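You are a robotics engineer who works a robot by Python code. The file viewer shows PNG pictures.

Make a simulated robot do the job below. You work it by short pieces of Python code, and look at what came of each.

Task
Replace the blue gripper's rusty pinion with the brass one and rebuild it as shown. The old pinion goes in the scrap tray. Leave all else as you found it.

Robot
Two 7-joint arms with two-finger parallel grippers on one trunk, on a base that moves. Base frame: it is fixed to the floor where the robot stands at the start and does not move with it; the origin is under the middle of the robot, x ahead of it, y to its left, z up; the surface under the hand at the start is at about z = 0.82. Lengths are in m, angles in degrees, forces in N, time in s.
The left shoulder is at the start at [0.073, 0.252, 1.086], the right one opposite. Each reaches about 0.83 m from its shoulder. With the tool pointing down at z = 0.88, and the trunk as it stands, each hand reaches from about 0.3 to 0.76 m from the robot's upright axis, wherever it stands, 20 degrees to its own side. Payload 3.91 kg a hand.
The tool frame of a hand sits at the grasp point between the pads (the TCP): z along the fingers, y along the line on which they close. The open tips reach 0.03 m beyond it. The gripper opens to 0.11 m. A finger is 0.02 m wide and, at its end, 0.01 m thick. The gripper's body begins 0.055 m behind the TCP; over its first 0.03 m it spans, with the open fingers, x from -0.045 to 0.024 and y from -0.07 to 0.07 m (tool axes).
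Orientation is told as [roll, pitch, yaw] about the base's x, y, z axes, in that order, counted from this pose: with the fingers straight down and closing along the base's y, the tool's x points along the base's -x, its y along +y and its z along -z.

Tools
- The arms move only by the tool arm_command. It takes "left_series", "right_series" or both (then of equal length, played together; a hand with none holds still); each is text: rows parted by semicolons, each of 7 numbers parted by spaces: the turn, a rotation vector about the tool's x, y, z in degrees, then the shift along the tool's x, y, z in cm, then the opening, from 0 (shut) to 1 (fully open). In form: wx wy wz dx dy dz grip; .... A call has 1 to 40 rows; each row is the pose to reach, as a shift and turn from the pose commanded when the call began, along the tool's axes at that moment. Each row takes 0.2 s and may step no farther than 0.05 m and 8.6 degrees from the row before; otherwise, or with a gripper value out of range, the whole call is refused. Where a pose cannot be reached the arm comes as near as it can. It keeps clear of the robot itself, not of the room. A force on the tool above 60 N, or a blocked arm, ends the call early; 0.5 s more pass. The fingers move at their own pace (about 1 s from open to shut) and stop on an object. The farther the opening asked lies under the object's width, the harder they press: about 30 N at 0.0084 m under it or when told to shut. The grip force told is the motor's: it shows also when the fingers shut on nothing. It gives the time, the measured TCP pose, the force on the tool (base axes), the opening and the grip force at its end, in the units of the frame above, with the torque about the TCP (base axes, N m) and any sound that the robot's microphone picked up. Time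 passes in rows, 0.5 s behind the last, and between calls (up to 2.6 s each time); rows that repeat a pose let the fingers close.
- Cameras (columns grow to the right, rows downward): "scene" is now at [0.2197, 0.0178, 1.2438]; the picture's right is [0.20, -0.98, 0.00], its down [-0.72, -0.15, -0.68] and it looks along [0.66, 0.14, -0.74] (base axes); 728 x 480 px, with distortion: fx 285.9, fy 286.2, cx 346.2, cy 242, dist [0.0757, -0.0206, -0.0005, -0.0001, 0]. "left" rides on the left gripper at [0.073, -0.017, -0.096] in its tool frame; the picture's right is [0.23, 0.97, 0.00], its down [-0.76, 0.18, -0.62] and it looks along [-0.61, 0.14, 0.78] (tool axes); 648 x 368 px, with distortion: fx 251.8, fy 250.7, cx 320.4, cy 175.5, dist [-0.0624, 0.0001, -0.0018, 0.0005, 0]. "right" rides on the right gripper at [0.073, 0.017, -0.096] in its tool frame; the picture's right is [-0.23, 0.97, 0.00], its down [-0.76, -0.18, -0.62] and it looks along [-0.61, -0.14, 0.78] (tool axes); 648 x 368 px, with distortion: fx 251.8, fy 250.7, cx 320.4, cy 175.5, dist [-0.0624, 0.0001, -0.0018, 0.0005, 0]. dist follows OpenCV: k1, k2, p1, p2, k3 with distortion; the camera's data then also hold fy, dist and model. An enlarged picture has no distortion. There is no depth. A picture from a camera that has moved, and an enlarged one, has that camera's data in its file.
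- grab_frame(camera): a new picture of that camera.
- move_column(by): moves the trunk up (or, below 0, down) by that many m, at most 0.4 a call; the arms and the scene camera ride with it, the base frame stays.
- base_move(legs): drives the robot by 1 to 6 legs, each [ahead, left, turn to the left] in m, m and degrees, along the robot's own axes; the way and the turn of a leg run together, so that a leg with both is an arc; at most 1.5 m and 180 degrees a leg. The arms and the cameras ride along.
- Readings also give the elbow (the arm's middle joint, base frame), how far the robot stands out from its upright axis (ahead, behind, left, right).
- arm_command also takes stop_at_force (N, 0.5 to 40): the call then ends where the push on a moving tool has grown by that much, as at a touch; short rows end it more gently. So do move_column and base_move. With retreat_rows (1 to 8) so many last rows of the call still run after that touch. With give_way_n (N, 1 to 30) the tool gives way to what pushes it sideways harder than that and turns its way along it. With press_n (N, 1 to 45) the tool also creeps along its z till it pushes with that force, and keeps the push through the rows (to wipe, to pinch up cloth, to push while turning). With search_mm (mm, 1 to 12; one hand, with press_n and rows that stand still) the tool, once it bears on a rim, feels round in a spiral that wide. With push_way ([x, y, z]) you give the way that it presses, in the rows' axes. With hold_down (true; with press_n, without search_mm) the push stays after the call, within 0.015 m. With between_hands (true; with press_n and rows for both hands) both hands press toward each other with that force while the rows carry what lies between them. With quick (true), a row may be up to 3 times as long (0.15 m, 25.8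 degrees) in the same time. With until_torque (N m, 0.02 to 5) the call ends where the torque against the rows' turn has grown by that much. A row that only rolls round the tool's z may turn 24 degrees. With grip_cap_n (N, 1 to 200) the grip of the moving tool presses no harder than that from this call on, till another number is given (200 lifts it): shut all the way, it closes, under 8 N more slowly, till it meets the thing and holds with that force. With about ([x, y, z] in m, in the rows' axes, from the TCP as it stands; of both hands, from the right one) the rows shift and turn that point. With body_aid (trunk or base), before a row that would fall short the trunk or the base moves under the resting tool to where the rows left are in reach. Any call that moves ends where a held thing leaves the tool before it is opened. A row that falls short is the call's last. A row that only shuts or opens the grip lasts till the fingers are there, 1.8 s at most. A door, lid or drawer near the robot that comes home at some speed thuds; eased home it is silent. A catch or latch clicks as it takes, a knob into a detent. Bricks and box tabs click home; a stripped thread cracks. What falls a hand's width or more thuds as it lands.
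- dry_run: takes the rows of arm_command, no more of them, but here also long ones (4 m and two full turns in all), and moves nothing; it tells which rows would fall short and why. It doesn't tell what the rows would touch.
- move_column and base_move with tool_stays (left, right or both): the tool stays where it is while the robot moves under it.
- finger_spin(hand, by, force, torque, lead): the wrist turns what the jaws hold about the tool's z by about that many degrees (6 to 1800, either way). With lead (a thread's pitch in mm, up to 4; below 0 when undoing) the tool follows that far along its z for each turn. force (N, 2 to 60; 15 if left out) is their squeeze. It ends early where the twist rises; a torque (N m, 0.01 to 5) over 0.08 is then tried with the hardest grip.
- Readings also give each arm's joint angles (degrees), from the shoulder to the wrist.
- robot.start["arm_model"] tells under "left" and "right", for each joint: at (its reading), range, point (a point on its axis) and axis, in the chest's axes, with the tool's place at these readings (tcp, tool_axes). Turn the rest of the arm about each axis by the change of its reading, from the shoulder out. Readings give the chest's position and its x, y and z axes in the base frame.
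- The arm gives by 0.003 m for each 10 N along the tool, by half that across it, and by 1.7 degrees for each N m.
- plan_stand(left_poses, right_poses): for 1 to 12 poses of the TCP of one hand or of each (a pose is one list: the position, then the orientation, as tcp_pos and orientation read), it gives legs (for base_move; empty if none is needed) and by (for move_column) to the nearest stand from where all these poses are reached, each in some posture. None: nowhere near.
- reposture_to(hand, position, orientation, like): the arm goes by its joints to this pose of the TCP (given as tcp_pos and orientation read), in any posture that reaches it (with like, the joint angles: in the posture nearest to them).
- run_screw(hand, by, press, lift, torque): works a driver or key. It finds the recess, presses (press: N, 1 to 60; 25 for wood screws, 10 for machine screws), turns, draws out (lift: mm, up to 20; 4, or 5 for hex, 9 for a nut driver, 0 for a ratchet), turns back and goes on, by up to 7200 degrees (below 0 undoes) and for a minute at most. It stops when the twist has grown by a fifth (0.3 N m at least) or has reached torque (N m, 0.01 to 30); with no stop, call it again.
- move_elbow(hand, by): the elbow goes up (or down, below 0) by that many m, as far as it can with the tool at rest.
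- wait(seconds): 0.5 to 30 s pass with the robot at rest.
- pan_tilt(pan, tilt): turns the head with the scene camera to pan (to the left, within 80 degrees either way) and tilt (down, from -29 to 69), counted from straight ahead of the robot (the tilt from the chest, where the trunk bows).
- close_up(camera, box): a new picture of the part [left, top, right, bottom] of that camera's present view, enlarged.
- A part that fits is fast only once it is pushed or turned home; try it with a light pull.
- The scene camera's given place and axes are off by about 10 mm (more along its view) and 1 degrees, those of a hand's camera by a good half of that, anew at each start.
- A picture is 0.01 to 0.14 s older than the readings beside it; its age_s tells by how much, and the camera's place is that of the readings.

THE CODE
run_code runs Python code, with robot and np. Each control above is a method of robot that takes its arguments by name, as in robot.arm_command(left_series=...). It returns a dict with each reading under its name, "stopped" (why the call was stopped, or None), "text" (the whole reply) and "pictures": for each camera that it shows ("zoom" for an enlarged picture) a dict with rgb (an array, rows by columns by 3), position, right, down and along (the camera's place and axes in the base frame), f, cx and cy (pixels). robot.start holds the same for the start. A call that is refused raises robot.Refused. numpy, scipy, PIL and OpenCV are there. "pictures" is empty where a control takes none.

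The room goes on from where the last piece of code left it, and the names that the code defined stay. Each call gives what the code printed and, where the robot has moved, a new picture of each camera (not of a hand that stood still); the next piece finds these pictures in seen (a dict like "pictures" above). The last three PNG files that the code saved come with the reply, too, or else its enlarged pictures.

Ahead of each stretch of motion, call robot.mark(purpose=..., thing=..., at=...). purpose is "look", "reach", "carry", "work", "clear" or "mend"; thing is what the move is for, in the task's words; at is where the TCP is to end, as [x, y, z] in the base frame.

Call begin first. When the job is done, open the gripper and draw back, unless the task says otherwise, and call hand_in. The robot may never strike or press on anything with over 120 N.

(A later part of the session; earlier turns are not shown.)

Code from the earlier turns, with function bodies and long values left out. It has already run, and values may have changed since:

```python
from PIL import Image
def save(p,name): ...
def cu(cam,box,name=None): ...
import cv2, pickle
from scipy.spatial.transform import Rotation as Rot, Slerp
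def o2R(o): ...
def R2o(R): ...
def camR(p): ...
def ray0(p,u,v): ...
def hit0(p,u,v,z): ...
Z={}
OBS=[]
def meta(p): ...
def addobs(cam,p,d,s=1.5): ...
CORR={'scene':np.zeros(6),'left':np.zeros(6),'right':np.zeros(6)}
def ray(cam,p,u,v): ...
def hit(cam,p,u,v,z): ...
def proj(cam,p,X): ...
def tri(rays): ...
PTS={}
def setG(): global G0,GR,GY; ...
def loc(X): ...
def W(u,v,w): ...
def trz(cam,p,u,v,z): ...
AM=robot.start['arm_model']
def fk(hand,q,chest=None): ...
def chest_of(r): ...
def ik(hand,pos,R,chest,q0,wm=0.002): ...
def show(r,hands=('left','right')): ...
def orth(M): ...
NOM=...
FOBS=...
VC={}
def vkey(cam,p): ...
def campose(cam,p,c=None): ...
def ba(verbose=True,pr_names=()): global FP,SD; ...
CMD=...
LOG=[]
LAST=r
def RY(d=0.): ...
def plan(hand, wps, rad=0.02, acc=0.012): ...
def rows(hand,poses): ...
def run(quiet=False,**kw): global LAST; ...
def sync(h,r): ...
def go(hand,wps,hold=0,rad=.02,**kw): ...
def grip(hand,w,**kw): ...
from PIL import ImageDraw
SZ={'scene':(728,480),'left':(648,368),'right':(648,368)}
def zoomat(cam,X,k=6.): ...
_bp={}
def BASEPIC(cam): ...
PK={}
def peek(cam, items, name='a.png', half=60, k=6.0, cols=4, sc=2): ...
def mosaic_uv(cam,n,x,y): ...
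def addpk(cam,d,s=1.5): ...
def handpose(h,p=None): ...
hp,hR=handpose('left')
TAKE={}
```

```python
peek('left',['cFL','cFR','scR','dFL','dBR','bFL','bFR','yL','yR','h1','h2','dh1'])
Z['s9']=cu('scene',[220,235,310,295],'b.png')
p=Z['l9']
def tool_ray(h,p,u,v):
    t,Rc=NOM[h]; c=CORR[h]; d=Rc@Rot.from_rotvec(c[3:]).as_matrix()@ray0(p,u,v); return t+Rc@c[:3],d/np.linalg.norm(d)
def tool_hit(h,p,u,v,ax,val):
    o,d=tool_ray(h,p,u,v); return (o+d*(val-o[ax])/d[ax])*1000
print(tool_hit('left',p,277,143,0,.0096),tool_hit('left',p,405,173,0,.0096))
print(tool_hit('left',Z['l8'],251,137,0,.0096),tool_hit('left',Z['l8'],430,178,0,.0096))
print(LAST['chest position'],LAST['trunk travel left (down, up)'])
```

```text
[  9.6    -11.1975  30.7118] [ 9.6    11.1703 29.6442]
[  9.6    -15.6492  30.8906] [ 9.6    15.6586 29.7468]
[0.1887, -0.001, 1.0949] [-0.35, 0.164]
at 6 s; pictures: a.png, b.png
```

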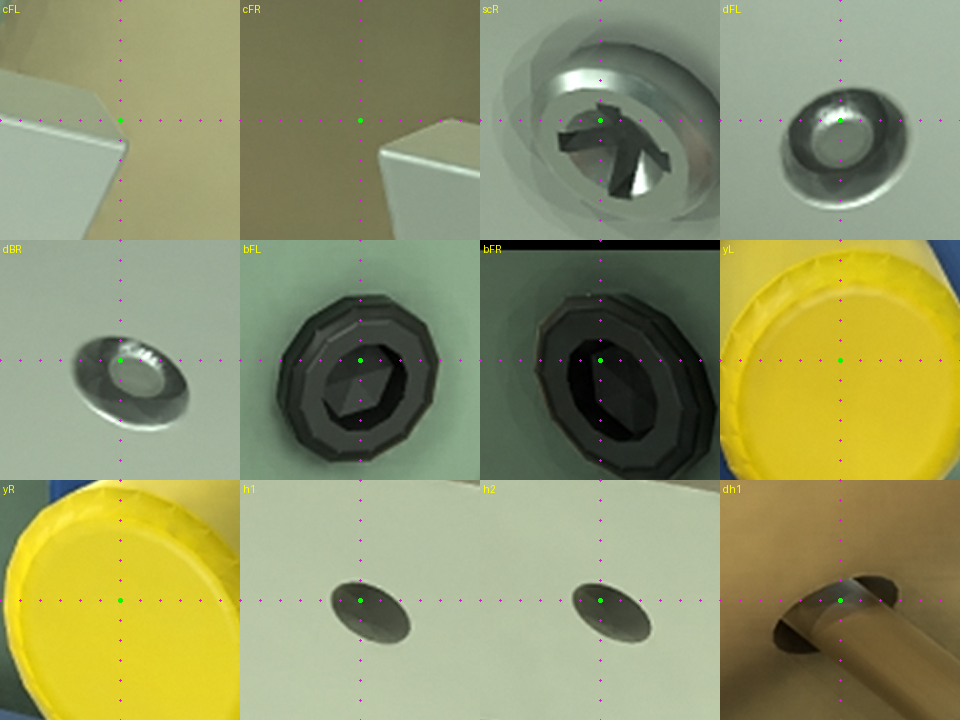

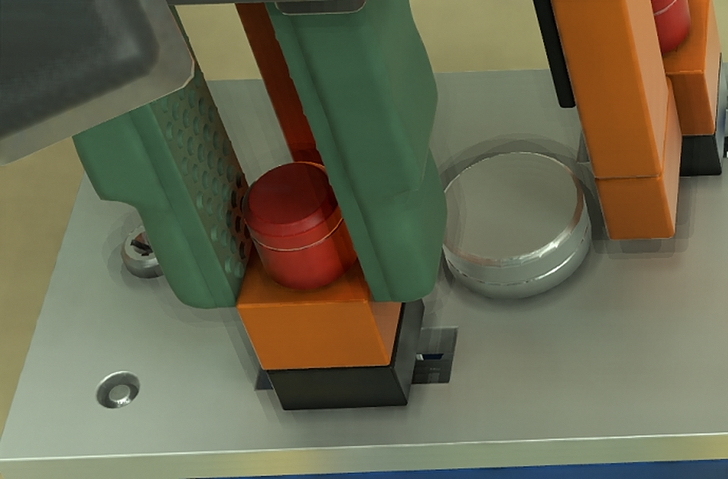

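```python
addpk('left',dict(cFL=(129,147),cFR=(378,152),scR=(613,151),dFL=(845,149),dBR=(130,384),bFL=(361,387),bFR=(612,390),h1=(370,612),h2=(611,612),dh1=(836,614)),2)
addobs('scene',Z['s9'],dict(tipA1=(371,302),tipB1=(236,306),dFL=(118,389)),2.5)
addobs('left',Z['l9'],dict(tipA1=(277,143),tipB1=(405,173)),1.5)
FOBS+=[('left',meta(Z['l9']),1,-1,.0213+.002,277,143),('left',meta(Z['l9']),1,1,.0213+.002,405,173),('left',meta(Z['l8']),1,-1,.0304+.002,251,137),('left',meta(Z['l8']),1,1,.0304+.002,430,178)]
ba(pr_names=['cap1','cap2','scL','scR','dFL','dBR','h1','h2','pin','dh1','cFL','bFL','shR','tipA1','tipB1','j1tFL'])
hp,hR=handpose('left'); print(loc(hp),R2o(hR),loc(CMD['left'][0]),R2o(CMD['left'][1]),loc(LAST['left_tcp_pos']))
print(loc(fk('left',LAST['left_joint angles'],chest_of(LAST))[0]))
```

```text
rms 0.5403595187179405 finger [-0.3 -0.2 -0.   0.2  0.3  0.2  0.   0.3 -0.1 -0.   0.2 -0.  -0.  -0.  -0.4 -0.4 -0.   0.4  0.  -0.3 -0.2  0.5  0.1 -0.2] [ 9.6246 -0.4101 30.1644]
scene [ 0.36  1.4  -3.44] [ 0.07 -0.63  0.39] sd [1.3 1.7 1.4] [0.21 0.15 0.14]
left [-0.64  0.27 -2.72] [-0.21  0.05 -0.04] sd [0.4 0.7 1.3] [0.19 0.13 0.12]
right [-2.62  0.39 -4.34] [-0.18  0.17 -0.24] sd [0.6 0.8 1.2] [0.21 0.19 0.12]
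  bad scene j1tFR 284 205 [-5.8699 -1.3676]
G0 [0.5892 0.164  0.9078] yaw 13.713393408543233
cap1 [0.5586 0.1838 0.9529] [-25.1  26.4  45.1] [0.8 0.5 1.4]
cap2 [0.62   0.145  0.9524] [ 25.5 -25.8  44.6] [0.9 0.7 1.5]
scL [0.5735 0.2301 0.911 ] [ 0.4 67.9  3.2] [0.9 0.6 1.6]
scR [0.6052 0.0983 0.9117] [ -0.  -67.7   3.9] [0.9 0.5 1.5]
dFL [0.5439 0.223  0.9078] [-29.9  68.   -0. ] [0.8 0.6 1.5]
dBR [0.6348 0.1054 0.9075] [ 30.4 -67.8  -0.4] [1.  0.5 1.6]
h1 [0.7052 0.0269 0.8349] [  80.3 -160.8  -72.9] [1.3 0.7 1.8]
h2 [ 0.7147 -0.012   0.8351] [  80.2 -200.8  -72.7] [1.3 0.7 1.8]
pin [ 0.8145 -0.1955  0.8408] [ 133.7 -402.8  -67. ] [2.  1.4 2.2]
dh1 [0.517  0.4548 0.884 ] [ -1.2 299.5 -23.8] [1.1 1.5 1.8]
cFL [0.5262 0.2373 0.9078] [-43.7  86.1   0. ] [0.8 0.6 1.5]
bFL [0.5081 0.2422 0.8302] [-60.2  95.2 -77.6] [0.9 0.7 1.6]
shR [ 0.7906 -0.0639  0.8205] [ 141.6 -269.2  -87.3] [1.7 1.  2. ]
tipA1 [0.5513 0.1711 0.9377] [-35.1  15.8  29.9] [1.3 0.7 2.5]
tipB1 [0.5473 0.1941 0.9357] [-33.5  39.1  27.9] [1.5 1.2 3.1]
j1tFL [0.5458 0.1915 0.9383] [-35.6  37.   30.4] [0.8 0.6 1.4]
[-25.934   27.0066  61.5694] [-0.075  -0.0195 13.5652] [-25.0915  26.5475  62.9393] [ 0.      0.     13.6628] [-25.285   27.8408  61.0772]
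[-26.6412  26.325   62.1331]
at 6 s; pictures: none, as the robot has not moved
```

```python
G0=np.array([.5892,.164,.9078]); GY=13.65; GR=Rot.from_euler('z',GY,degrees=True).as_matrix()
def setG(): pass
robot.mark(purpose='mend',thing='front red cap',at=list(W(-24.5,25.7,67)))
p,R,g=CMD['left']; p2=W(-24.5,25.7,67)
r=run(left=[(p,R,.028/.11),(p2,R,.028/.11),(p2,R,.028/.11),(p2,R,0)])
Z['l10']=cu('left',[230,80,410,190],'a.png')
```

```text
left n 4 cmd [-24.5  25.7  67. ] err [-1.9 -0.1  0.1] [0. 0. 0.] F [-0.2 -0.4  0.2] T [-0.   -0.02  0.04] w 0.0149 30.0
  >> ["left joints allow a turn about the tool's z of: [260.0, -80.0]"]
at 7 s; pictures: scene, left, a.png
```

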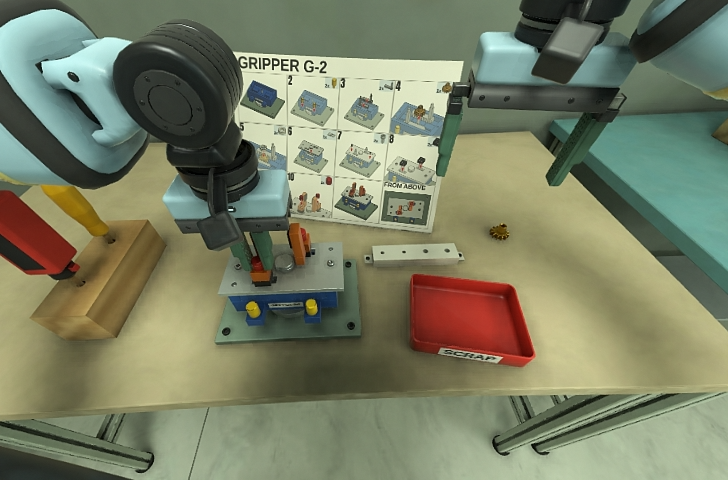

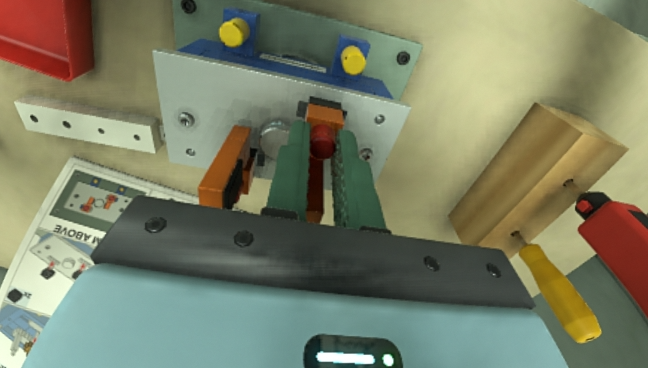

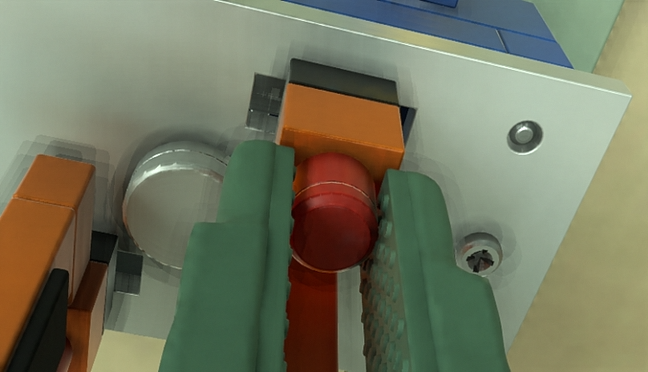

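```python
def snap(h,names=('bFL','bFR','bBL','bBR','yL','yR','dFL','dBR','scL','scR','cFL','cFR','h1','h2','h4','dh1')):
    base=BASEPIC(h); out={'cmd':[CMD[h][0].copy(),CMD[h][1].copy()],'base':base,'r':LAST,'z':{}}
    for n in names:
        u,v=proj(h,base,PTS[n]); Rc,o=campose(h,base)
        if 6<u<642 and 6<v<200 and (PTS[n]-o)@Rc[:,2]>.03:
            u=np.clip(u,54,594); v=np.clip(v,31,337); box=[int(u-54),int(v-31),int(u+54),int(v+31)]; out['z'][n]=(box,cu(h,box))
    out['grip']=cu(h,[230,80,410,190])
    return out
TAKE['cap1']=snap('left')
robot.mark(purpose='work',thing='front red cap',at=list(W(-24.5,25.7,73)))
r=go('left',[(W(-24.5,25.7,73),None,None,.002)])
cu('left',[230,80,410,190],'a.png');
```

```text
left n 3 cmd [-24.5  25.7  73. ] err [-0.5  0.7 -2.4] [ 0.1  0.1 -0.2] F [-0.9  0.4 -7.7] T [ 0.08 -0.04  0.01] w 0.0148 30.0
  >> ["left joints allow a turn about the tool's z of: [260.0, -80.0]"]
at 8 s; pictures: scene, left, a.png
```

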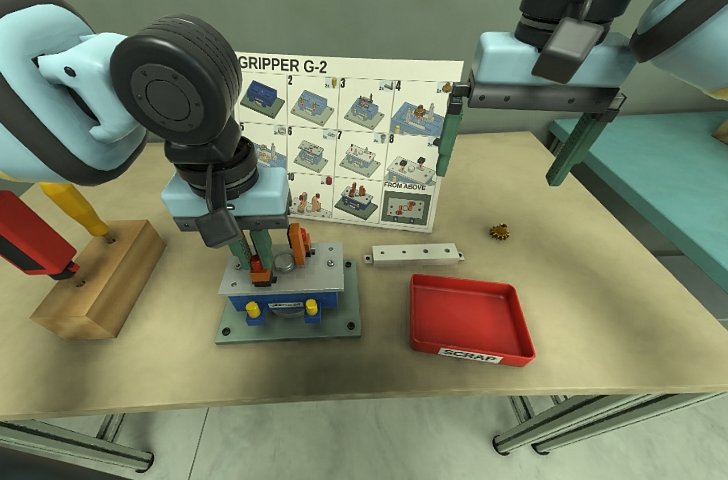

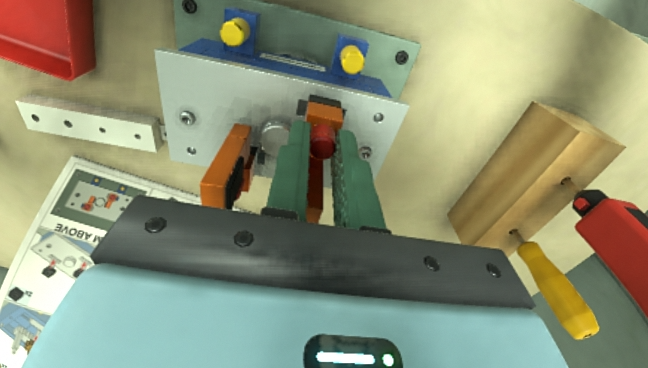

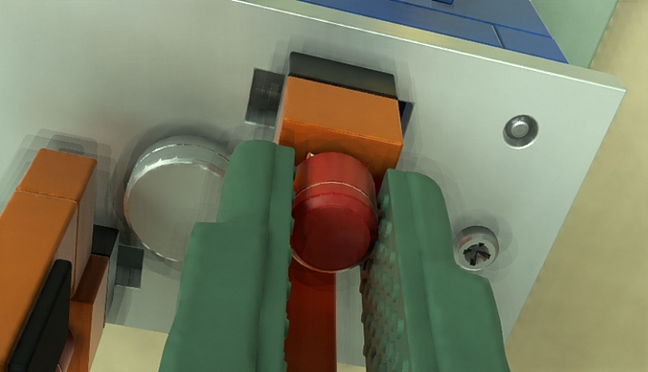

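```python
r=go('left',[(W(-24.5,25.7,82),None,None,.004),(W(-24.5,25.7,95),None,None,.01)])
Z['l11']=cu('left',[230,60,410,170],'a.png');
Z['s11']=cu('scene',[220,235,310,295],'b.png')
```

```text
left n 5 cmd [-24.5  25.7  95. ] err [-1.1 -0.9 -0.3] [-0.1 -0.  -0.2] F [-0.2  0.8  0.3] T [ 0.02 -0.    0.02] w 0.0148 30.2
  >> ["left joints allow a turn about the tool's z of: [260.0, -80.0]", 'heard: pop']
at 9 s; pictures: scene, left, a.png, b.png
```

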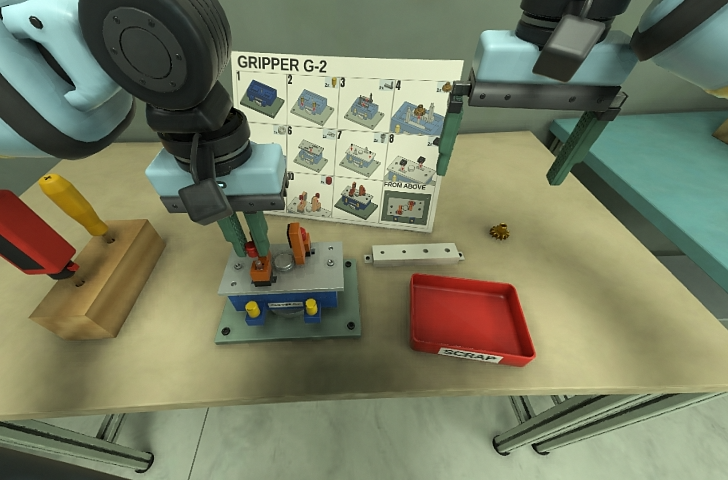

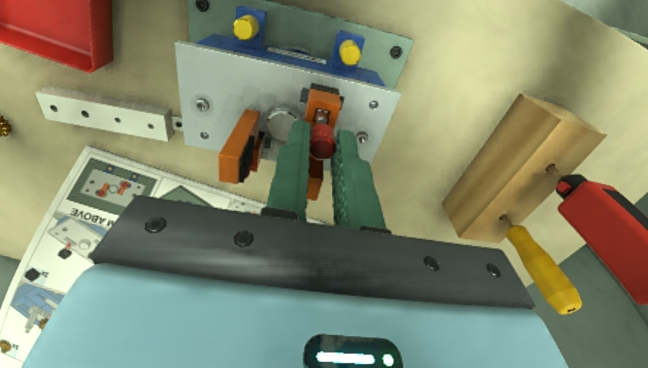

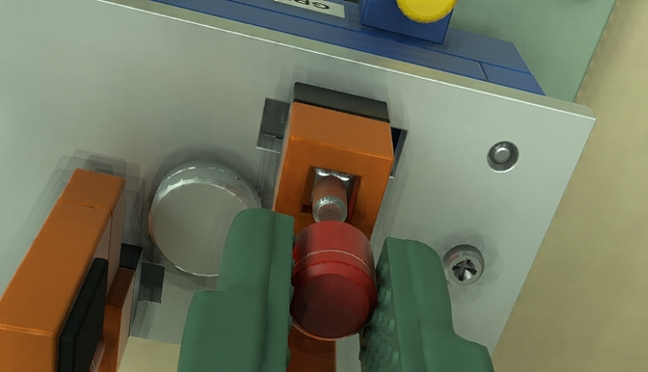

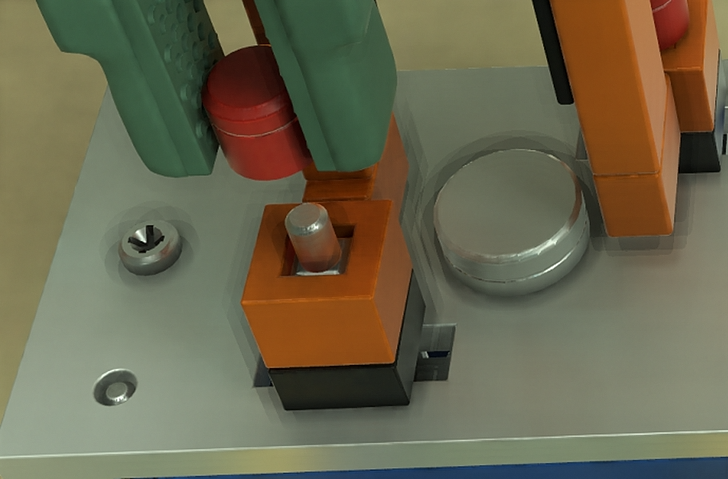

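```python
B=BASEPIC('scene')
for w in [-90]:
    z=G0[2]+w/1000
    for uv in [(100,409),(300,403),(500,395),(216,344),(361,338),(409,349),(411,275)]: print(uv,loc(hit('scene',B,*uv,z)).round(1))
print(LAST['left_elbow'],LAST['left_joint angles'])
def dry(h,p,R=None):
    R=CMD[h][1] if R is None else R
    return robot.dry_run(**{h+'_series':rows(h,[(p,R,CMD[h][2])])})['text']
for v in [85,-128]:
    print(v,dry('left',W(-112,v,-53)))
    q,e,a,el=ik('left',W(-112,v,-53),RY(),chest_of(LAST),np.array(LAST['left_joint angles']),wm=.0005); print(q.round(0),e,el)
Z['s12']=cu('scene',[200,300,400,420],'a.png')
Z['l12']=cu('left',[20,0,200,130],'b.png')
```

```text
(100, 409) [-151.8  231.4  -90. ]
(300, 403) [-159.8  -23.6  -90. ]
(500, 395) [-157.7 -287.2  -90. ]
(216, 344) [-74.8 109.2 -90. ]
(361, 338) [ -76.  -109.9  -90. ]
(409, 349) [ -95. -180.  -90.]
(411, 275) [  38.6 -208.8  -90. ]
[0.4504, 0.4698, 1.1429] [134.1, 45.5, -85.2, 119.5, 105.2, -97.6, 88.9]
85 every row is in reach
[119.  59. -98. 143.  82. -85.  99.] 2.620137378161655e-06 [0.4035 0.5222 1.0737]
-128 every row is in reach
[ 124.   16. -100.  116.   88.  -81.  114.] 1.5079881150857926e-07 [0.5337 0.317  1.0945]
at 9 s; pictures: scene, a.png, b.png
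```

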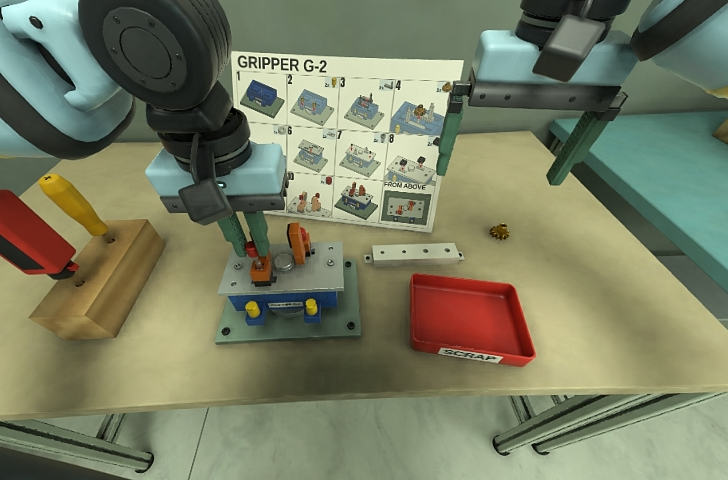

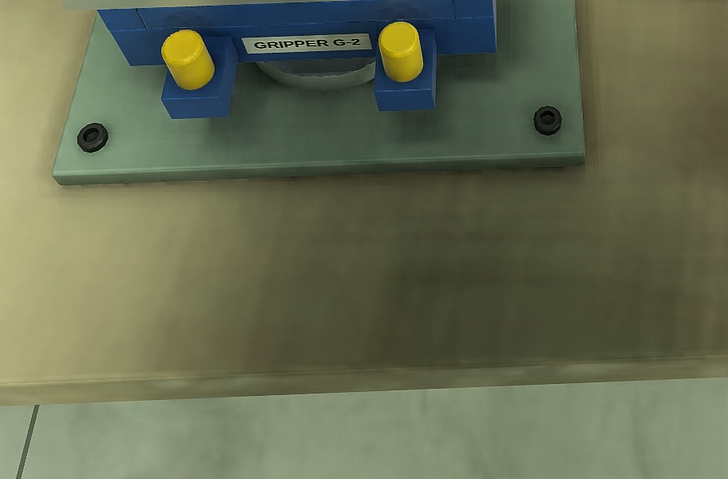

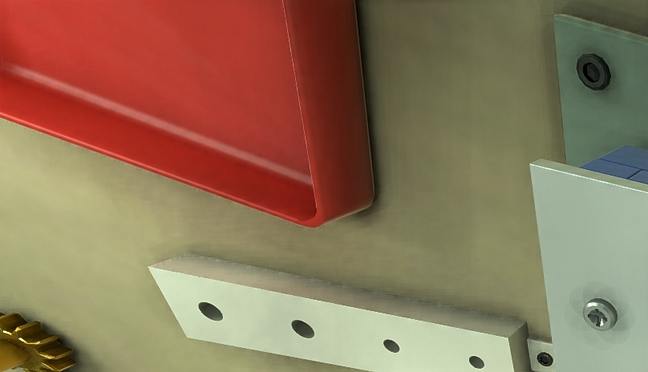

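```python
def track(h,q,poses,chest):
    q=np.array(q,float); rg=np.array(AM[h]['range']); out=[]
    for p,R,_ in poses:
        for it in range(6):
            pc,Rc,pts=fk(h,q,chest); e=np.concatenate([p-pc,Rot.from_matrix(R@Rc.T).as_rotvec()])
            J=np.zeros((6,7))
            for i in range(7):
                q2=q.copy(); q2[i]+=.01; p2,R2,_=fk(h,q2,chest); J[:,i]=np.concatenate([p2-pc,Rot.from_matrix(R2@Rc.T).as_rotvec()])/.01
            q=np.clip(q+np.linalg.pinv(J)@e,rg[:,0],rg[:,1])
        out.append((q.copy(),fk(h,q,chest)[2]))
    return out
def segdist(a,b,c,d):
    t=np.linspace(0,1,40)[:,None]; A=a+(b-a)*t; C=c+(d-c)*t
    return np.linalg.norm(A[:,None]-C[None],axis=2).min()
DRV=(np.array([.517,.455,.9]),np.array([.517,.455,1.04]))
sv=CMD['left']; CMD['left']=[np.array([.6085,.3332,1.0744]),o2R([0,0,.15]),1.0]
o=track('left',[130.1,57.8,-70.7,102.6,101.7,-115.2,48.4],plan('left',[(W(-25,26,125),RY(),.036,.03),(W(-25,26,95),RY(),.036,.03)]),chest_of(LAST)); CMD['left']=sv
print(o[-1][0].round(1),o[-1][1][3],LAST['left_joint angles'],LAST['left_elbow'])
for uu,vv in [(-108,100),(-108,120),(-95,135)]:
    o=track('left',LAST['left_joint angles'],plan('left',[(W(uu,vv,85),None,None,.03),(W(uu,vv,-53),None,None,.03)]),chest_of(LAST))
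    print(uu,vv,[round(segdist(x[1][3],x[1][5],*DRV),3) for x in o],o[-1][0].round(0),o[-1][1][3])
```

```text
[ 126.    44.5  -75.7  119.3  102.2 -103.7   90.3] [0.4618 0.4657 1.1141] [134.1, 45.5, -85.2, 119.5, 105.2, -97.6, 88.9] [0.4504, 0.4698, 1.1429]
-108 100 [np.float64(0.123), np.float64(0.127), np.float64(0.134), np.float64(0.143), np.float64(0.151), np.float64(0.144), np.float64(0.132), np.float64(0.122), np.float64(0.115), np.float64(0.111), np.float64(0.11)] [118.  62. -96. 144.  82. -86.  95.] [0.3861 0.5341 1.0717]
-108 120 [np.float64(0.123), np.float64(0.127), np.float64(0.135), np.float64(0.146), np.float64(0.157), np.float64(0.155), np.float64(0.143), np.float64(0.131), np.float64(0.123), np.float64(0.12), np.float64(0.119)] [118.  67. -96. 144.  82. -86.  91.] [0.3623 0.548  1.0721]
-95 135 [np.float64(0.123), np.float64(0.126), np.float64(0.133), np.float64(0.142), np.float64(0.152), np.float64(0.158), np.float64(0.15), np.float64(0.14), np.float64(0.131), np.float64(0.124), np.float64(0.121), np.float64(0.12)] [118.  70. -96. 143.  82. -85.  86.] [0.3459 0.5562 1.0731]
at 9 s; pictures: none, as the robot has not moved
```

```python
PARK={}
robot.mark(purpose='carry',thing='front red cap',at=list(W(-103,110,-52)))
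r=go('left',[(W(-103,110,75),None,None,.03),(W(-103,110,-42),None,None,.03)],rad=.05)
print(r['left_elbow'])
if not r['stopped']:
    r=go('left',[(W(-103,110,-58),None,None,.002)],stop_at_force=2.0)
    print(loc(r['left_tcp_pos']))
cu('left',[230,80,410,190],'a.png');
```

```text
left n 10 cmd [-103.  110.  -42.] err [-1.7 -0.4  0.8] [ 0.   0.  -0.2] F [-1.2 -0.2  0.2] T [-0.   -0.02 -0.02] w 0.0148 29.9
  >> ["left joints allow a turn about the tool's z of: [260.0, -80.0]"]
[0.3745, 0.5417, 1.0801]
RESYNC time_s: 13.9
left_tcp_pos: [0.4629, 0.2471, 0.8525]
left_orientation: [-0.1, 0.0, 13.4]
left_wrist_force: [0.2, 0.7, 0.6]
left_ft_torque: [-0.02, 0.0, 0.0]
left_grip_width: 0.0148
left_finger_force: 29.9
left_joint angles: [116.6, 64.7, -96.5, 143.1, 80.7, -85.2, 92.3]
left_elbow: [0.3724, 0.54, 1.0703]
right_tcp_pos: [0.6681, -0.0918, 1.0733]
right_orientation: [0.1, -0.1, 0.1]
right_wrist_force: [-0.2, -0.1, 0.1]
right_ft_torque: [0.01, -0.01, 0.01]
right_grip_width: 0.1101
right_finger_force: 0.1
right_joint angles: [127.1, 19.1, -68.0, 82.9, -86.6, 114.6, -114.3]
right_elbow: [0.5303, -0.3
left n 8 cmd [-103.2  110.5  -55.5] err [0.1 0.1 0.2] [-0.1 -0.  -0.3] F [0.4 0.6 0.6] T [-0.02  0.    0.  ] w 0.0148 29.9
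  >> ["left joints allow a turn about the tool's z of: [260.0, -80.0]", "stopped in row 8 (left hand): the force on the tool changed by as much as was asked; the commanded pose now lies on the row's line, as far along as the tool got"]
[-103.1219  110.5584  -55.3   ]
at 14 s; pictures: scene, left, a.png
```

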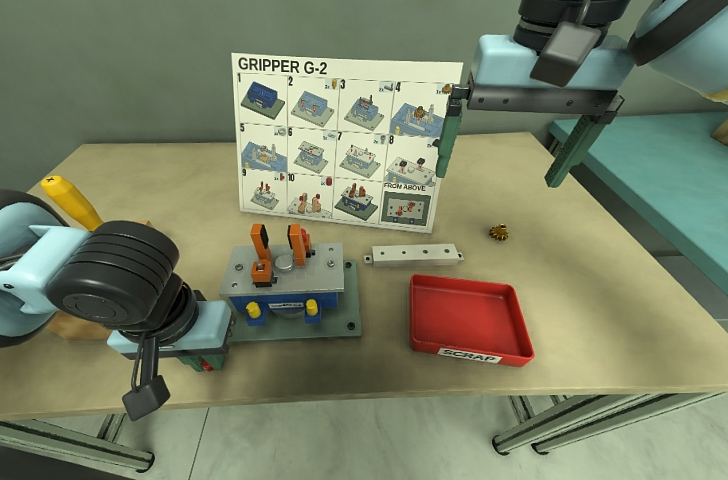

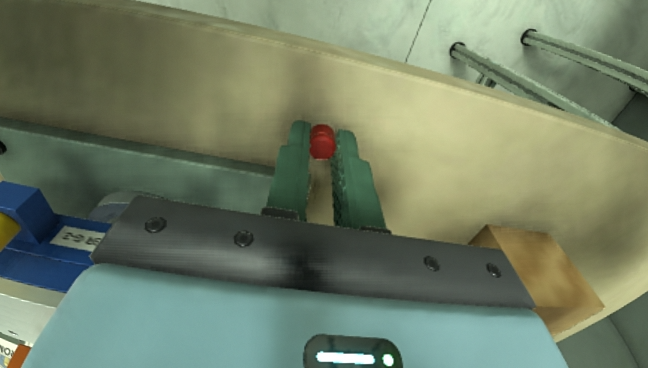

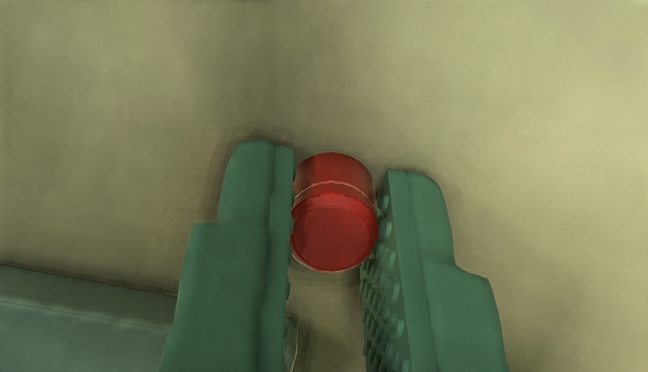

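```python
CMD['left'][0]=W(-103,110,-55.4); PARK['cap1']=snap('left',())
def run(quiet=False,**kw):
    global LAST
    ps={h:kw.pop(h) for h in ['left','right'] if h in kw}
    n=max(len(v) for v in ps.values())
    for h in ps: ps[h]=ps[h]+[ps[h][-1]]*(n-len(ps[h]))
    r=robot.arm_command(**{h+'_series':rows(h,v) for h,v in ps.items()},**kw); LAST=r
    for h,v in ps.items():
        p0=CMD[h][0].copy()
        CMD[h]=[v[-1][0].copy(),v[-1][1].copy(),v[-1][2]]
        if 'press_n' in kw or 'give_way_n' in kw: sync(h,r)
        elif r['stopped']:
            sync(h,r)
            if "row's line" in r['stopped'] or "row's line" in r['text']:
                d=v[-1][0]-p0
                if np.linalg.norm(d)>1e-4:
                    d/=np.linalg.norm(d); q=p0+d*((CMD[h][0]-p0)@d)
                    if np.linalg.norm(q-CMD[h][0])<.004: CMD[h][0]=q
        e=np.array(r[h+'_tcp_pos'])-CMD[h][0]; ea=np.degrees(Rot.from_matrix(o2R(r[h+'_orientation'])@CMD[h][1].T).as_rotvec())
        LOG.append((h,CMD[h][0].copy(),e,ea,np.array(r[h+'_wrist_force']),r))
        if not quiet: print(h,'n',n,'cmd',loc(CMD[h][0]).round(1),'err',(e@GR*1000).round(1),ea.round(1),'F',(np.array(r[h+'_wrist_force'])@GR).round(1),'T',(np.array(r[h+'_ft_torque'])@GR).round(2),'w',r[h+'_grip_width'],r[h+'_finger_force'],'elbow',r[h+'_elbow'])
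    extra=[l for l in r['text'].split('\n') if not any(l.startswith(k) for k in ['time_s','left_','right_','trunk','robot x','stands','chest','head','left joints allow','right joints allow'])]
    if extra: print('  >>',extra)
    return r
for X in [(25,-26,67),(-25,26,50),(-25,26,125),(-124,60,-50),(-112,12,-50),(-112,-130,-50)]:
    q,e,a,el=ik('right',W(*X),RY(),chest_of(LAST),np.array(LAST['right_joint angles']),wm=.0005)
    print(X,dry('right',W(*X),RY()),q.round(0),round(e,4),el)
print(dry('left',W(-10,200,115),RY(-90)))
```

```text
(25, -26, 67) right hand would fall short: row 1 (row 1: the arm would meet the robot's body; short by 0.007 m and 0.0 degrees; another posture of the arm reaches the last pose; with body_aid the robot looks for a place from which the rows are in reach) [ 134.  -13.  -94.   62.  -75.   90. -118.] 0.0 [ 0.5138 -0.1453  1.1586]
(-25, 26, 50) right hand would fall short: row 1 (row 1: the arm would meet the robot's body; short by 0.033 m and 1.0 degrees; no clear posture reaches the last pose from here; it does with the base 0.071 m ahead and 0.071 to the left; it does with the tool turned by [15.0, 4.0, 0.0] degrees about the base axes; with body_aid the robot looks for a place from which the rows are in reach) [ 133.  -18.  -93.   68.  -76.   88. -108.] 0.0 [ 0.5059 -0.1207  1.1511]
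(-25, 26, 125) right hand would fall short: row 1 (row 1: the arm would meet the robot's body; short by 0.05 m and 2.0 degrees; no clear posture reaches the last pose from here; it does with the base 0.071 m ahead and 0.071 to the left; it does with the tool turned by [15.0, 4.0, 0.0] degrees about the base axes; with body_aid the robot looks for a place from which the rows are in reach) [ 142.  -19.  -91.   63.  -68.   92. -111.] 0.0 [ 0.4896 -0.1165  1.1987]
(-124, 60, -50) right hand would fall short: row 1 (row 1: the arm would meet the robot's body; short by 0.05 m and 2.0 degrees; no clear posture reaches the last pose from here; it does with the base 0.071 m ahead and 0.071 to the left; it does with the tool turned by [8.0, 13.0, 0.0] degrees about the base axes; with body_aid the robot looks for a place from which the rows are in reach) [119. -20. -95.  85. -91.  85. -88.] 0.0 [ 0.5075 -0.1099  1.0738]
(-112, 12, -50) every row is in reach [121. -12. -97.  92. -90.  83. -89.] 0.0 [ 0.5247 -0.1535  1.0852]
(-112, -130, -50) every row is in reach [ 124.   12. -100.  113.  -90.   80.  -93.] 0.0 [ 0.5369 -0.2914  1.1027]
every row is in reach
at 14 s; pictures: scene, 121_zoom.png
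```

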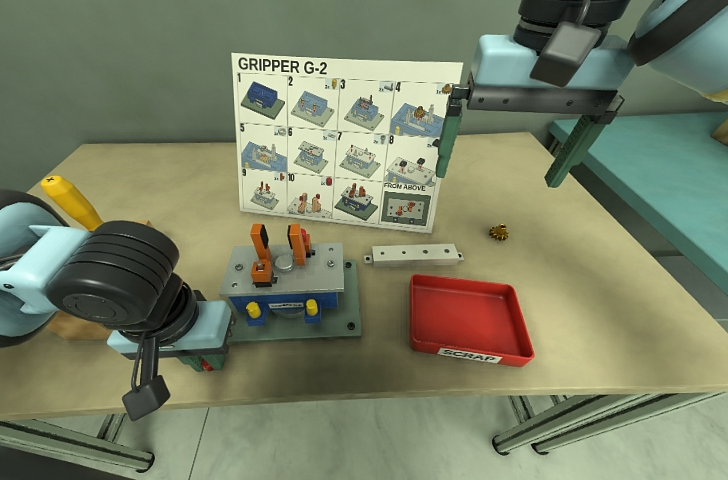

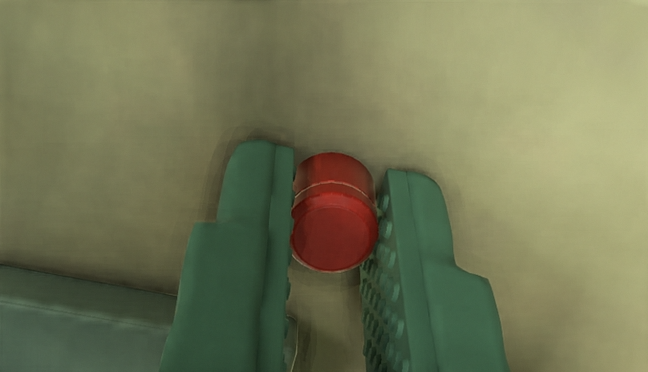

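```python
def emu(p,R,dx,dy,dth):
    b=np.array([.1313,-.0024,0]); Rz=Rot.from_euler('z',dth,degrees=True).as_matrix()
    return b+Rz.T@(np.array(p)-b-[dx,dy,0]),Rz.T@R
KL={'drv':([.517,.455,1.0],RY(-90)),'drvup':([.517,.455,1.08],RY(-90)),'scR':(W(0,-68,200),RY(-90)),'h2':(W(80,-201,100),RY(-90)),'h2up':(W(80,-201,140),RY(-90)),'cap1p':(W(-103,110,-55),RY())}
KR={'pin':(W(134,-403,-45),RY(-30)),'pinup':(W(134,-403,20),RY(-30)),'jaw1':(W(-25,26,50),RY()),'jaw1up':(W(-25,26,100),RY()),'ctr':(W(0,0,20),RY()),'ctrup':(W(0,0,90),RY())}
chn=chest_of(LAST); qL=np.array([134.1,45.5,-85.2,119.5,105.2,-97.6,0]); qR=np.array(LAST['right_joint angles'])
for st in [(0,0,0),(0.02,.06,0),(0.03,.07,0),(0.04,.08,0),(.03,0,8),(.04,.03,6),(.05,.03,8),(.05,0,12),(.06,.0,13)]:
    s=str(st)+' '
    for h,K,q0 in [('left',KL,qL),('right',KR,qR)]:
        for n,(p,R) in K.items():
            q,e,a,el=ik(h,*emu(p,R,*st),chn,q0,wm=.0005); s+=' %s:j2=%d,j4=%d%s'%(n,q[1],q[3],'!%d'%(e*1000) if e>.001 else '')
    print(s)
```

```text
(0, 0, 0)  drv:j2=86,j4=116 drvup:j2=81,j4=110 scR:j2=26,j4=94 h2:j2=1,j4=59 h2up:j2=0,j4=55 cap1p:j2=64,j4=142 pin:j2=16,j4=46 pinup:j2=16,j4=46 jaw1:j2=-17,j4=68 jaw1up:j2=-18,j4=65 ctr:j2=-15,j4=67 ctrup:j2=-15,j4=63
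(0.02, 0.06, 0)  drv:j2=84,j4=126 drvup:j2=78,j4=119 scR:j2=17,j4=92 h2:j2=-7,j4=53 h2up:j2=-8,j4=49 cap1p:j2=51,j4=143!3 pin:j2=27,j4=57 pinup:j2=27,j4=57 jaw1:j2=-6,j4=87 jaw1up:j2=-6,j4=84 ctr:j2=-3,j4=85 ctrup:j2=-3,j4=83
(0.03, 0.07, 0)  drv:j2=84,j4=129 drvup:j2=78,j4=122 scR:j2=16,j4=93 h2:j2=-7,j4=55 h2up:j2=-9,j4=50 cap1p:j2=46,j4=143!8 pin:j2=30,j4=61 pinup:j2=30,j4=61 jaw1:j2=-4,j4=91 jaw1up:j2=-4,j4=88 ctr:j2=-1,j4=89 ctrup:j2=-1,j4=87
(0.04, 0.08, 0)  drv:j2=84,j4=131 drvup:j2=78,j4=124 scR:j2=15,j4=94 h2:j2=-8,j4=56 h2up:j2=-10,j4=51 cap1p:j2=43,j4=143!12 pin:j2=33,j4=65 pinup:j2=33,j4=65 jaw1:j2=-2,j4=94 jaw1up:j2=-2,j4=92 ctr:j2=0,j4=93 ctrup:j2=0,j4=91
(0.03, 0, 8)  drv:j2=77,j4=116 drvup:j2=73,j4=110 scR:j2=17,j4=92 h2:j2=-8,j4=55 h2up:j2=-9,j4=51 cap1p:j2=54,j4=141 pin:j2=38,j4=73 pinup:j2=38,j4=73 jaw1:j2=-7,j4=84 jaw1up:j2=-7,j4=81 ctr:j2=-3,j4=84 ctrup:j2=-3,j4=81
(0.04, 0.03, 6)  drv:j2=79,j4=123 drvup:j2=75,j4=116 scR:j2=16,j4=94 h2:j2=-9,j4=56 h2up:j2=-10,j4=52 cap1p:j2=51,j4=143!2 pin:j2=39,j4=74 pinup:j2=39,j4=74 jaw1:j2=-4,j4=90 jaw1up:j2=-4,j4=88 ctr:j2=0,j4=90 ctrup:j2=0,j4=87
(0.05, 0.03, 8)  drv:j2=78,j4=123 drvup:j2=73,j4=116 scR:j2=14,j4=94 h2:j2=-11,j4=56 h2up:j2=-12,j4=52 cap1p:j2=48,j4=143!2 pin:j2=45,j4=80 pinup:j2=45,j4=80 jaw1:j2=-2,j4=94 jaw1up:j2=-2,j4=91 ctr:j2=1,j4=94 ctrup:j2=1,j4=91
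(0.05, 0, 12)  drv:j2=73,j4=117 drvup:j2=69,j4=110 scR:j2=13,j4=92 h2:j2=-12,j4=56 h2up:j2=-13,j4=51 cap1p:j2=50,j4=141 pin:j2=48,j4=85 pinup:j2=48,j4=85 jaw1:j2=-2,j4=91 jaw1up:j2=-2,j4=89 ctr:j2=1,j4=92 ctrup:j2=1,j4=89
(0.06, 0.0, 13)  drv:j2=73,j4=118 drvup:j2=69,j4=111 scR:j2=13,j4=93 h2:j2=-12,j4=58 h2up:j2=-13,j4=54 cap1p:j2=49,j4=142 pin:j2=51,j4=89 pinup:j2=51,j4=89 jaw1:j2=-1,j4=94 jaw1up:j2=-1,j4=91 ctr:j2=2,j4=94 ctrup:j2=2,j4=92
at 14 s; pictures: none, as the robot has not moved
```

```python
KR.update({'slot60':(W(-124,60,-50),RY()),'jaw1hi':(W(-25,26,125),RY()),'cover':(W(0,0,90),RY(-90))})
for st in [(.03,0,8)]:
    for h,K in [('left',KL),('right',KR)]:
        for n,(p,R) in K.items():
            print(st,h,n,dry(h,*emu(p,R,*st))[:230])
```

```text
(0.03, 0, 8) left drv every row is in reach
(0.03, 0, 8) left drvup every row is in reach
(0.03, 0, 8) left scR every row is in reach
(0.03, 0, 8) left h2 left hand would fall short: row 1 (row 1: the arm would meet the other arm; short by 0.111 m and 26.0 degrees; the last pose is in reach with the trunk moved by 0.1 m; with body_aid the robot looks for a place from which the rows 
(0.03, 0, 8) left h2up left hand would fall short: row 1 (row 1: the arm would meet the other arm; short by 0.116 m and 26.0 degrees; the last pose is in reach with the trunk moved by 0.15 m; with body_aid the robot looks for a place from which the rows
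(0.03, 0, 8) left cap1p every row is in reach
(0.03, 0, 8) right pin every row is in reach
(0.03, 0, 8) right pinup every row is in reach
(0.03, 0, 8) right jaw1 every row is in reach
(0.03, 0, 8) right jaw1up every row is in reach
(0.03, 0, 8) right ctr every row is in reach
(0.03, 0, 8) right ctrup every row is in reach
(0.03, 0, 8) right slot60 every row is in reach
(0.03, 0, 8) right jaw1hi every row is in reach
(0.03, 0, 8) right cover every row is in reach
at 14 s; pictures: scene
```

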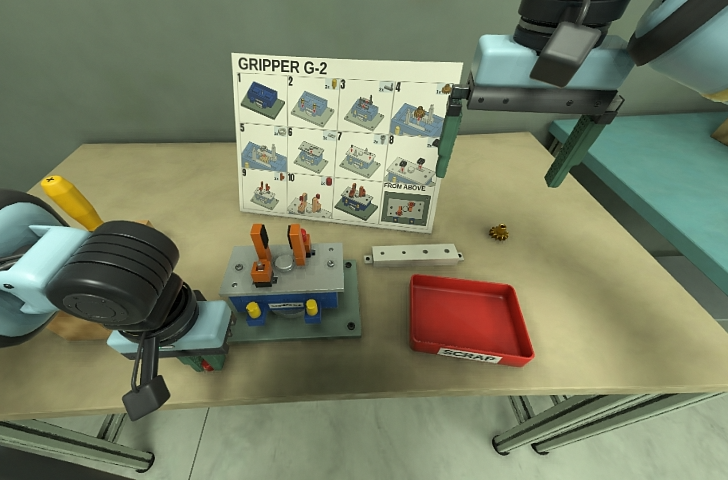

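```python
robot.mark(purpose='clear',thing='front red cap',at=list(W(-50,145,125)))
p,R,g=CMD['left']
CMD['left'][2]=.030/.11
ps=[(p,R,.030/.11)]*2+plan('left',[(W(-103,110,10),None,None,.025),(W(-85,125,90),RY(-35),.05,.03),(W(-50,145,125),RY(-98),.075,.03)],rad=.03)
r=run(left=ps)
```

```text
left n 19 cmd [-50. 145. 125.] err [-0.1 -0.1 -0.1] [-0.1  0.3  0.1] F [ 0.4 -0.3  0.3] T [-0.   -0.01  0.  ] w 0.0749 0.2 elbow [0.3602, 0.5458, 1.1244]
at 18 s; pictures: scene, left
```

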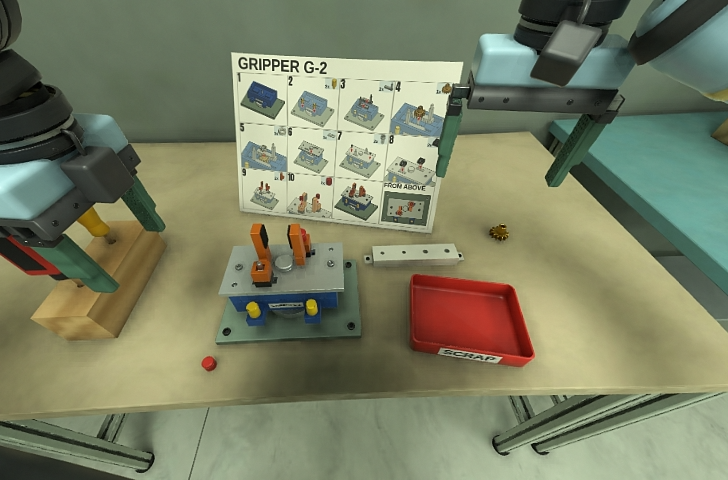

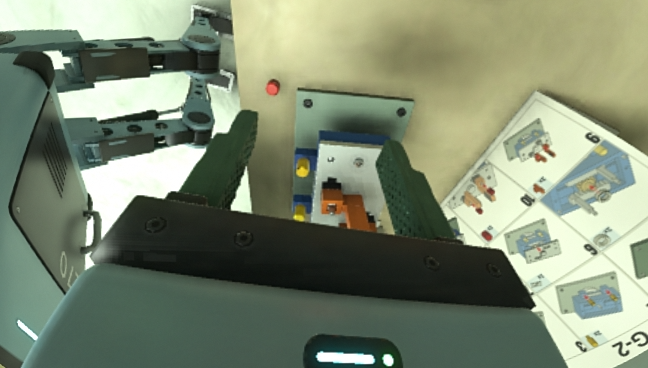

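```python
PTS['cap1p']=W(-103.5,110,-77)
peek('left',['cFL','bFL','bBL','dFL','scL','yL','yR','cap1p'],half=70,k=5)
peek('scene',['cFL','cFR','cBR','cBL','bFL','bFR','bBR','dFL','dBR','scL','scR','cap1p'],name='b.png')
```

```text
at 18 s; pictures: a.png, b.png
```

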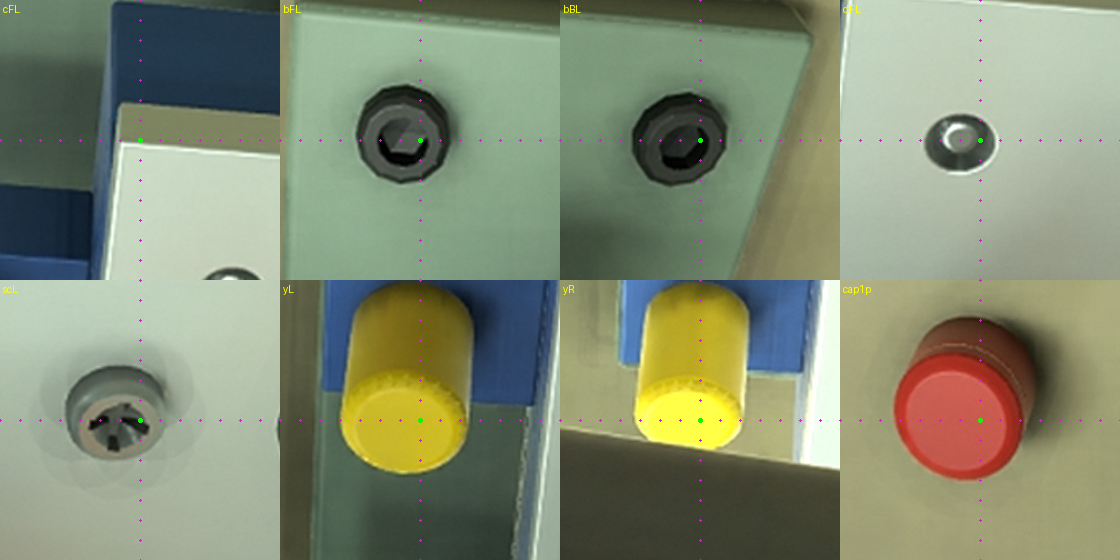

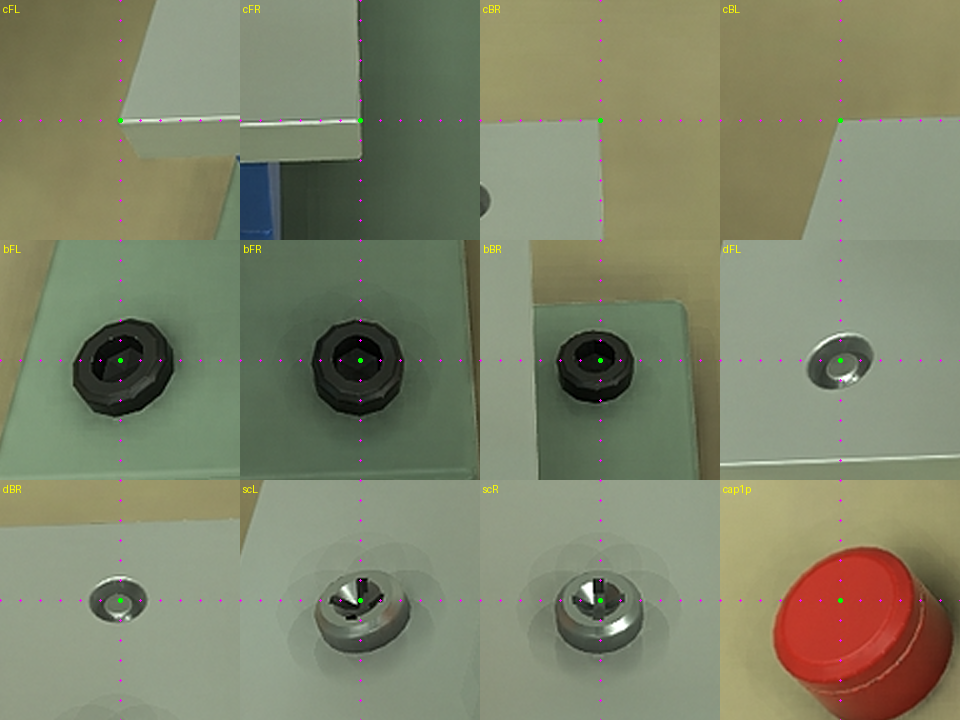

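```python
addpk('left',dict(cFL=(118,142),bFL=(402,142),bBL=(683,146),dFL=(961,144),scL=(119,425),yL=(404,429),cap1p=(960,419)),2)
addpk('scene',dict(cFL=(120,121),cFR=(361,121),cBR=(599,121),cBL=(839,121),bFL=(117,358),bFR=(357,358),bBR=(594,358),dFL=(840,361),dBR=(118,599),scL=(356,598),scR=(599,599),cap1p=(843,609)),1.5)
ba(pr_names=['cap1','cap2','scL','scR','dFL','dBR','h1','h2','pin','dh1','cFL','bFL','cap1p'])
print(loc(handpose('left')[0]))
for h in ['left','right']:
    E=np.array([l[2] for l in LOG if l[0]==h and np.linalg.norm(l[4])<2]); 
    if len(E): print(h,(E@GR*1000).mean(0),(E@GR*1000).std(0))
r0=LAST
robot.mark(purpose='reach',thing='back red cap',at=[0.706,-0.016,1.073])
r=robot.base_move(legs=[[0.03,0,8]]); LAST=r; print(r['text']); print(r0['robot x, y, heading'])
```

```text
rms 0.5301866826296598 finger [-0.2 -0.2  0.   0.3 -0.1  0.3 -0.3  0.4 -0.1 -0.1  0.2 -0.  -0.1 -0.  -0.4 -0.3 -0.4  0.4  0.2 -0.2 -0.5  0.5  0.2 -0.1] [ 9.6874 -0.1704 30.2062]
scene [ 0.59  0.6  -4.39] [-0.05 -0.66  0.36] sd [1.2 1.4 1.3] [0.18 0.14 0.12]
left [-0.76  0.52 -3.58] [-0.13  0.12 -0.05] sd [0.4 0.6 1.1] [0.15 0.12 0.12]
right [-2.67  0.68 -4.99] [-0.1   0.18 -0.27] sd [0.6 0.7 1.1] [0.19 0.19 0.12]
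  bad scene j1tFR 284 205 [-5.8309 -1.3602]
cap1 [0.5578 0.1837 0.9536] [-25.9  26.5  45.8] [0.6 0.4 1.2]
cap2 [0.6193 0.145  0.953 ] [ 24.7 -25.6  45.2] [0.8 0.6 1.4]
scL [0.5725 0.23   0.912 ] [-0.7 68.1  4.2] [0.6 0.5 1.3]
scR [0.6044 0.0982 0.9124] [ -0.7 -67.5   4.6] [0.7 0.5 1.3]
dFL [0.5431 0.2229 0.9084] [-30.9  68.1   0.6] [0.6 0.4 1.3]
dBR [0.634  0.1054 0.9081] [ 29.7 -67.5   0.3] [0.8 0.5 1.4]
h1 [0.7044 0.027  0.8354] [  79.6 -160.4  -72.4] [1.  0.7 1.5]
h2 [ 0.7139 -0.0119  0.8356] [  79.6 -200.4  -72.2] [1.1 0.7 1.5]
pin [ 0.8139 -0.1953  0.8411] [ 133.5 -402.2  -66.7] [1.8 1.4 1.9]
dh1 [0.5159 0.4545 0.8849] [ -2.7 299.6 -22.9] [0.8 1.3 1.7]
cFL [0.5254 0.2372 0.9084] [-44.7  86.2   0.6] [0.6 0.5 1.2]
bFL [0.5072 0.2422 0.8309] [-61.3  95.3 -76.9] [0.6 0.5 1.3]
cap1p [0.4612 0.2462 0.8299] [-105.   110.1  -77.9] [0.7 0.6 1.5]
[-49.1538 145.6865 123.0133]
left [-0.6716  0.2084 -0.3552] [0.7389 0.7181 1.0103]
time_s: 19.6
left_tcp_pos: [0.4912, 0.3453, 1.0319]
left_orientation: [-0.1, 0.1, -76.4]
left_wrist_force: [0.4, 0.0, -0.1]
left_ft_torque: [0.03, 0.0, -0.01]
left_grip_width: 0.0749
left_finger_force: 0.0
left_joint angles: [131.4, 66.6, -74.4, 128.7, 109.9, -106.7, -18.9]
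left_elbow: [0.3089, 0.5755, 1.1253]
right_tcp_pos: [0.7066, -0.0132, 1.0742]
right_orientation: [0.0, -0.1, 8.2]
right_wrist_force: [-1.2, -0.2, -0.2]
right_ft_torque: [0.0, 0.01, 0.0]
right_grip_width: 0.1101
right_finger_force: 0.1
right_joint angles: [127.2, 19.0, -67.9, 82.8, -86.6, 114.7, -114.3]
right_elbow: [0.5998, -0.2736, 1.1335]
trunk travel left (down, up): [-0.35, 0.164]
robot x, y, heading: [0.162, 0.0013, 8.3]
stands out: [0.584, 0.306, 0.616, 0.411]
chest position: [0.2191, 0.0103, 1.0967]
chest axes: [[0.8507, 0.1231, -0.511], [-0.1433, 0.9897, 0.0], [0.5057, 0.0732, 0.8596]]
head pan, tilt: [11.5, 47.4]
[0.1318, -0.0024, 0.2]
at 20 s; pictures: scene, right, left
```

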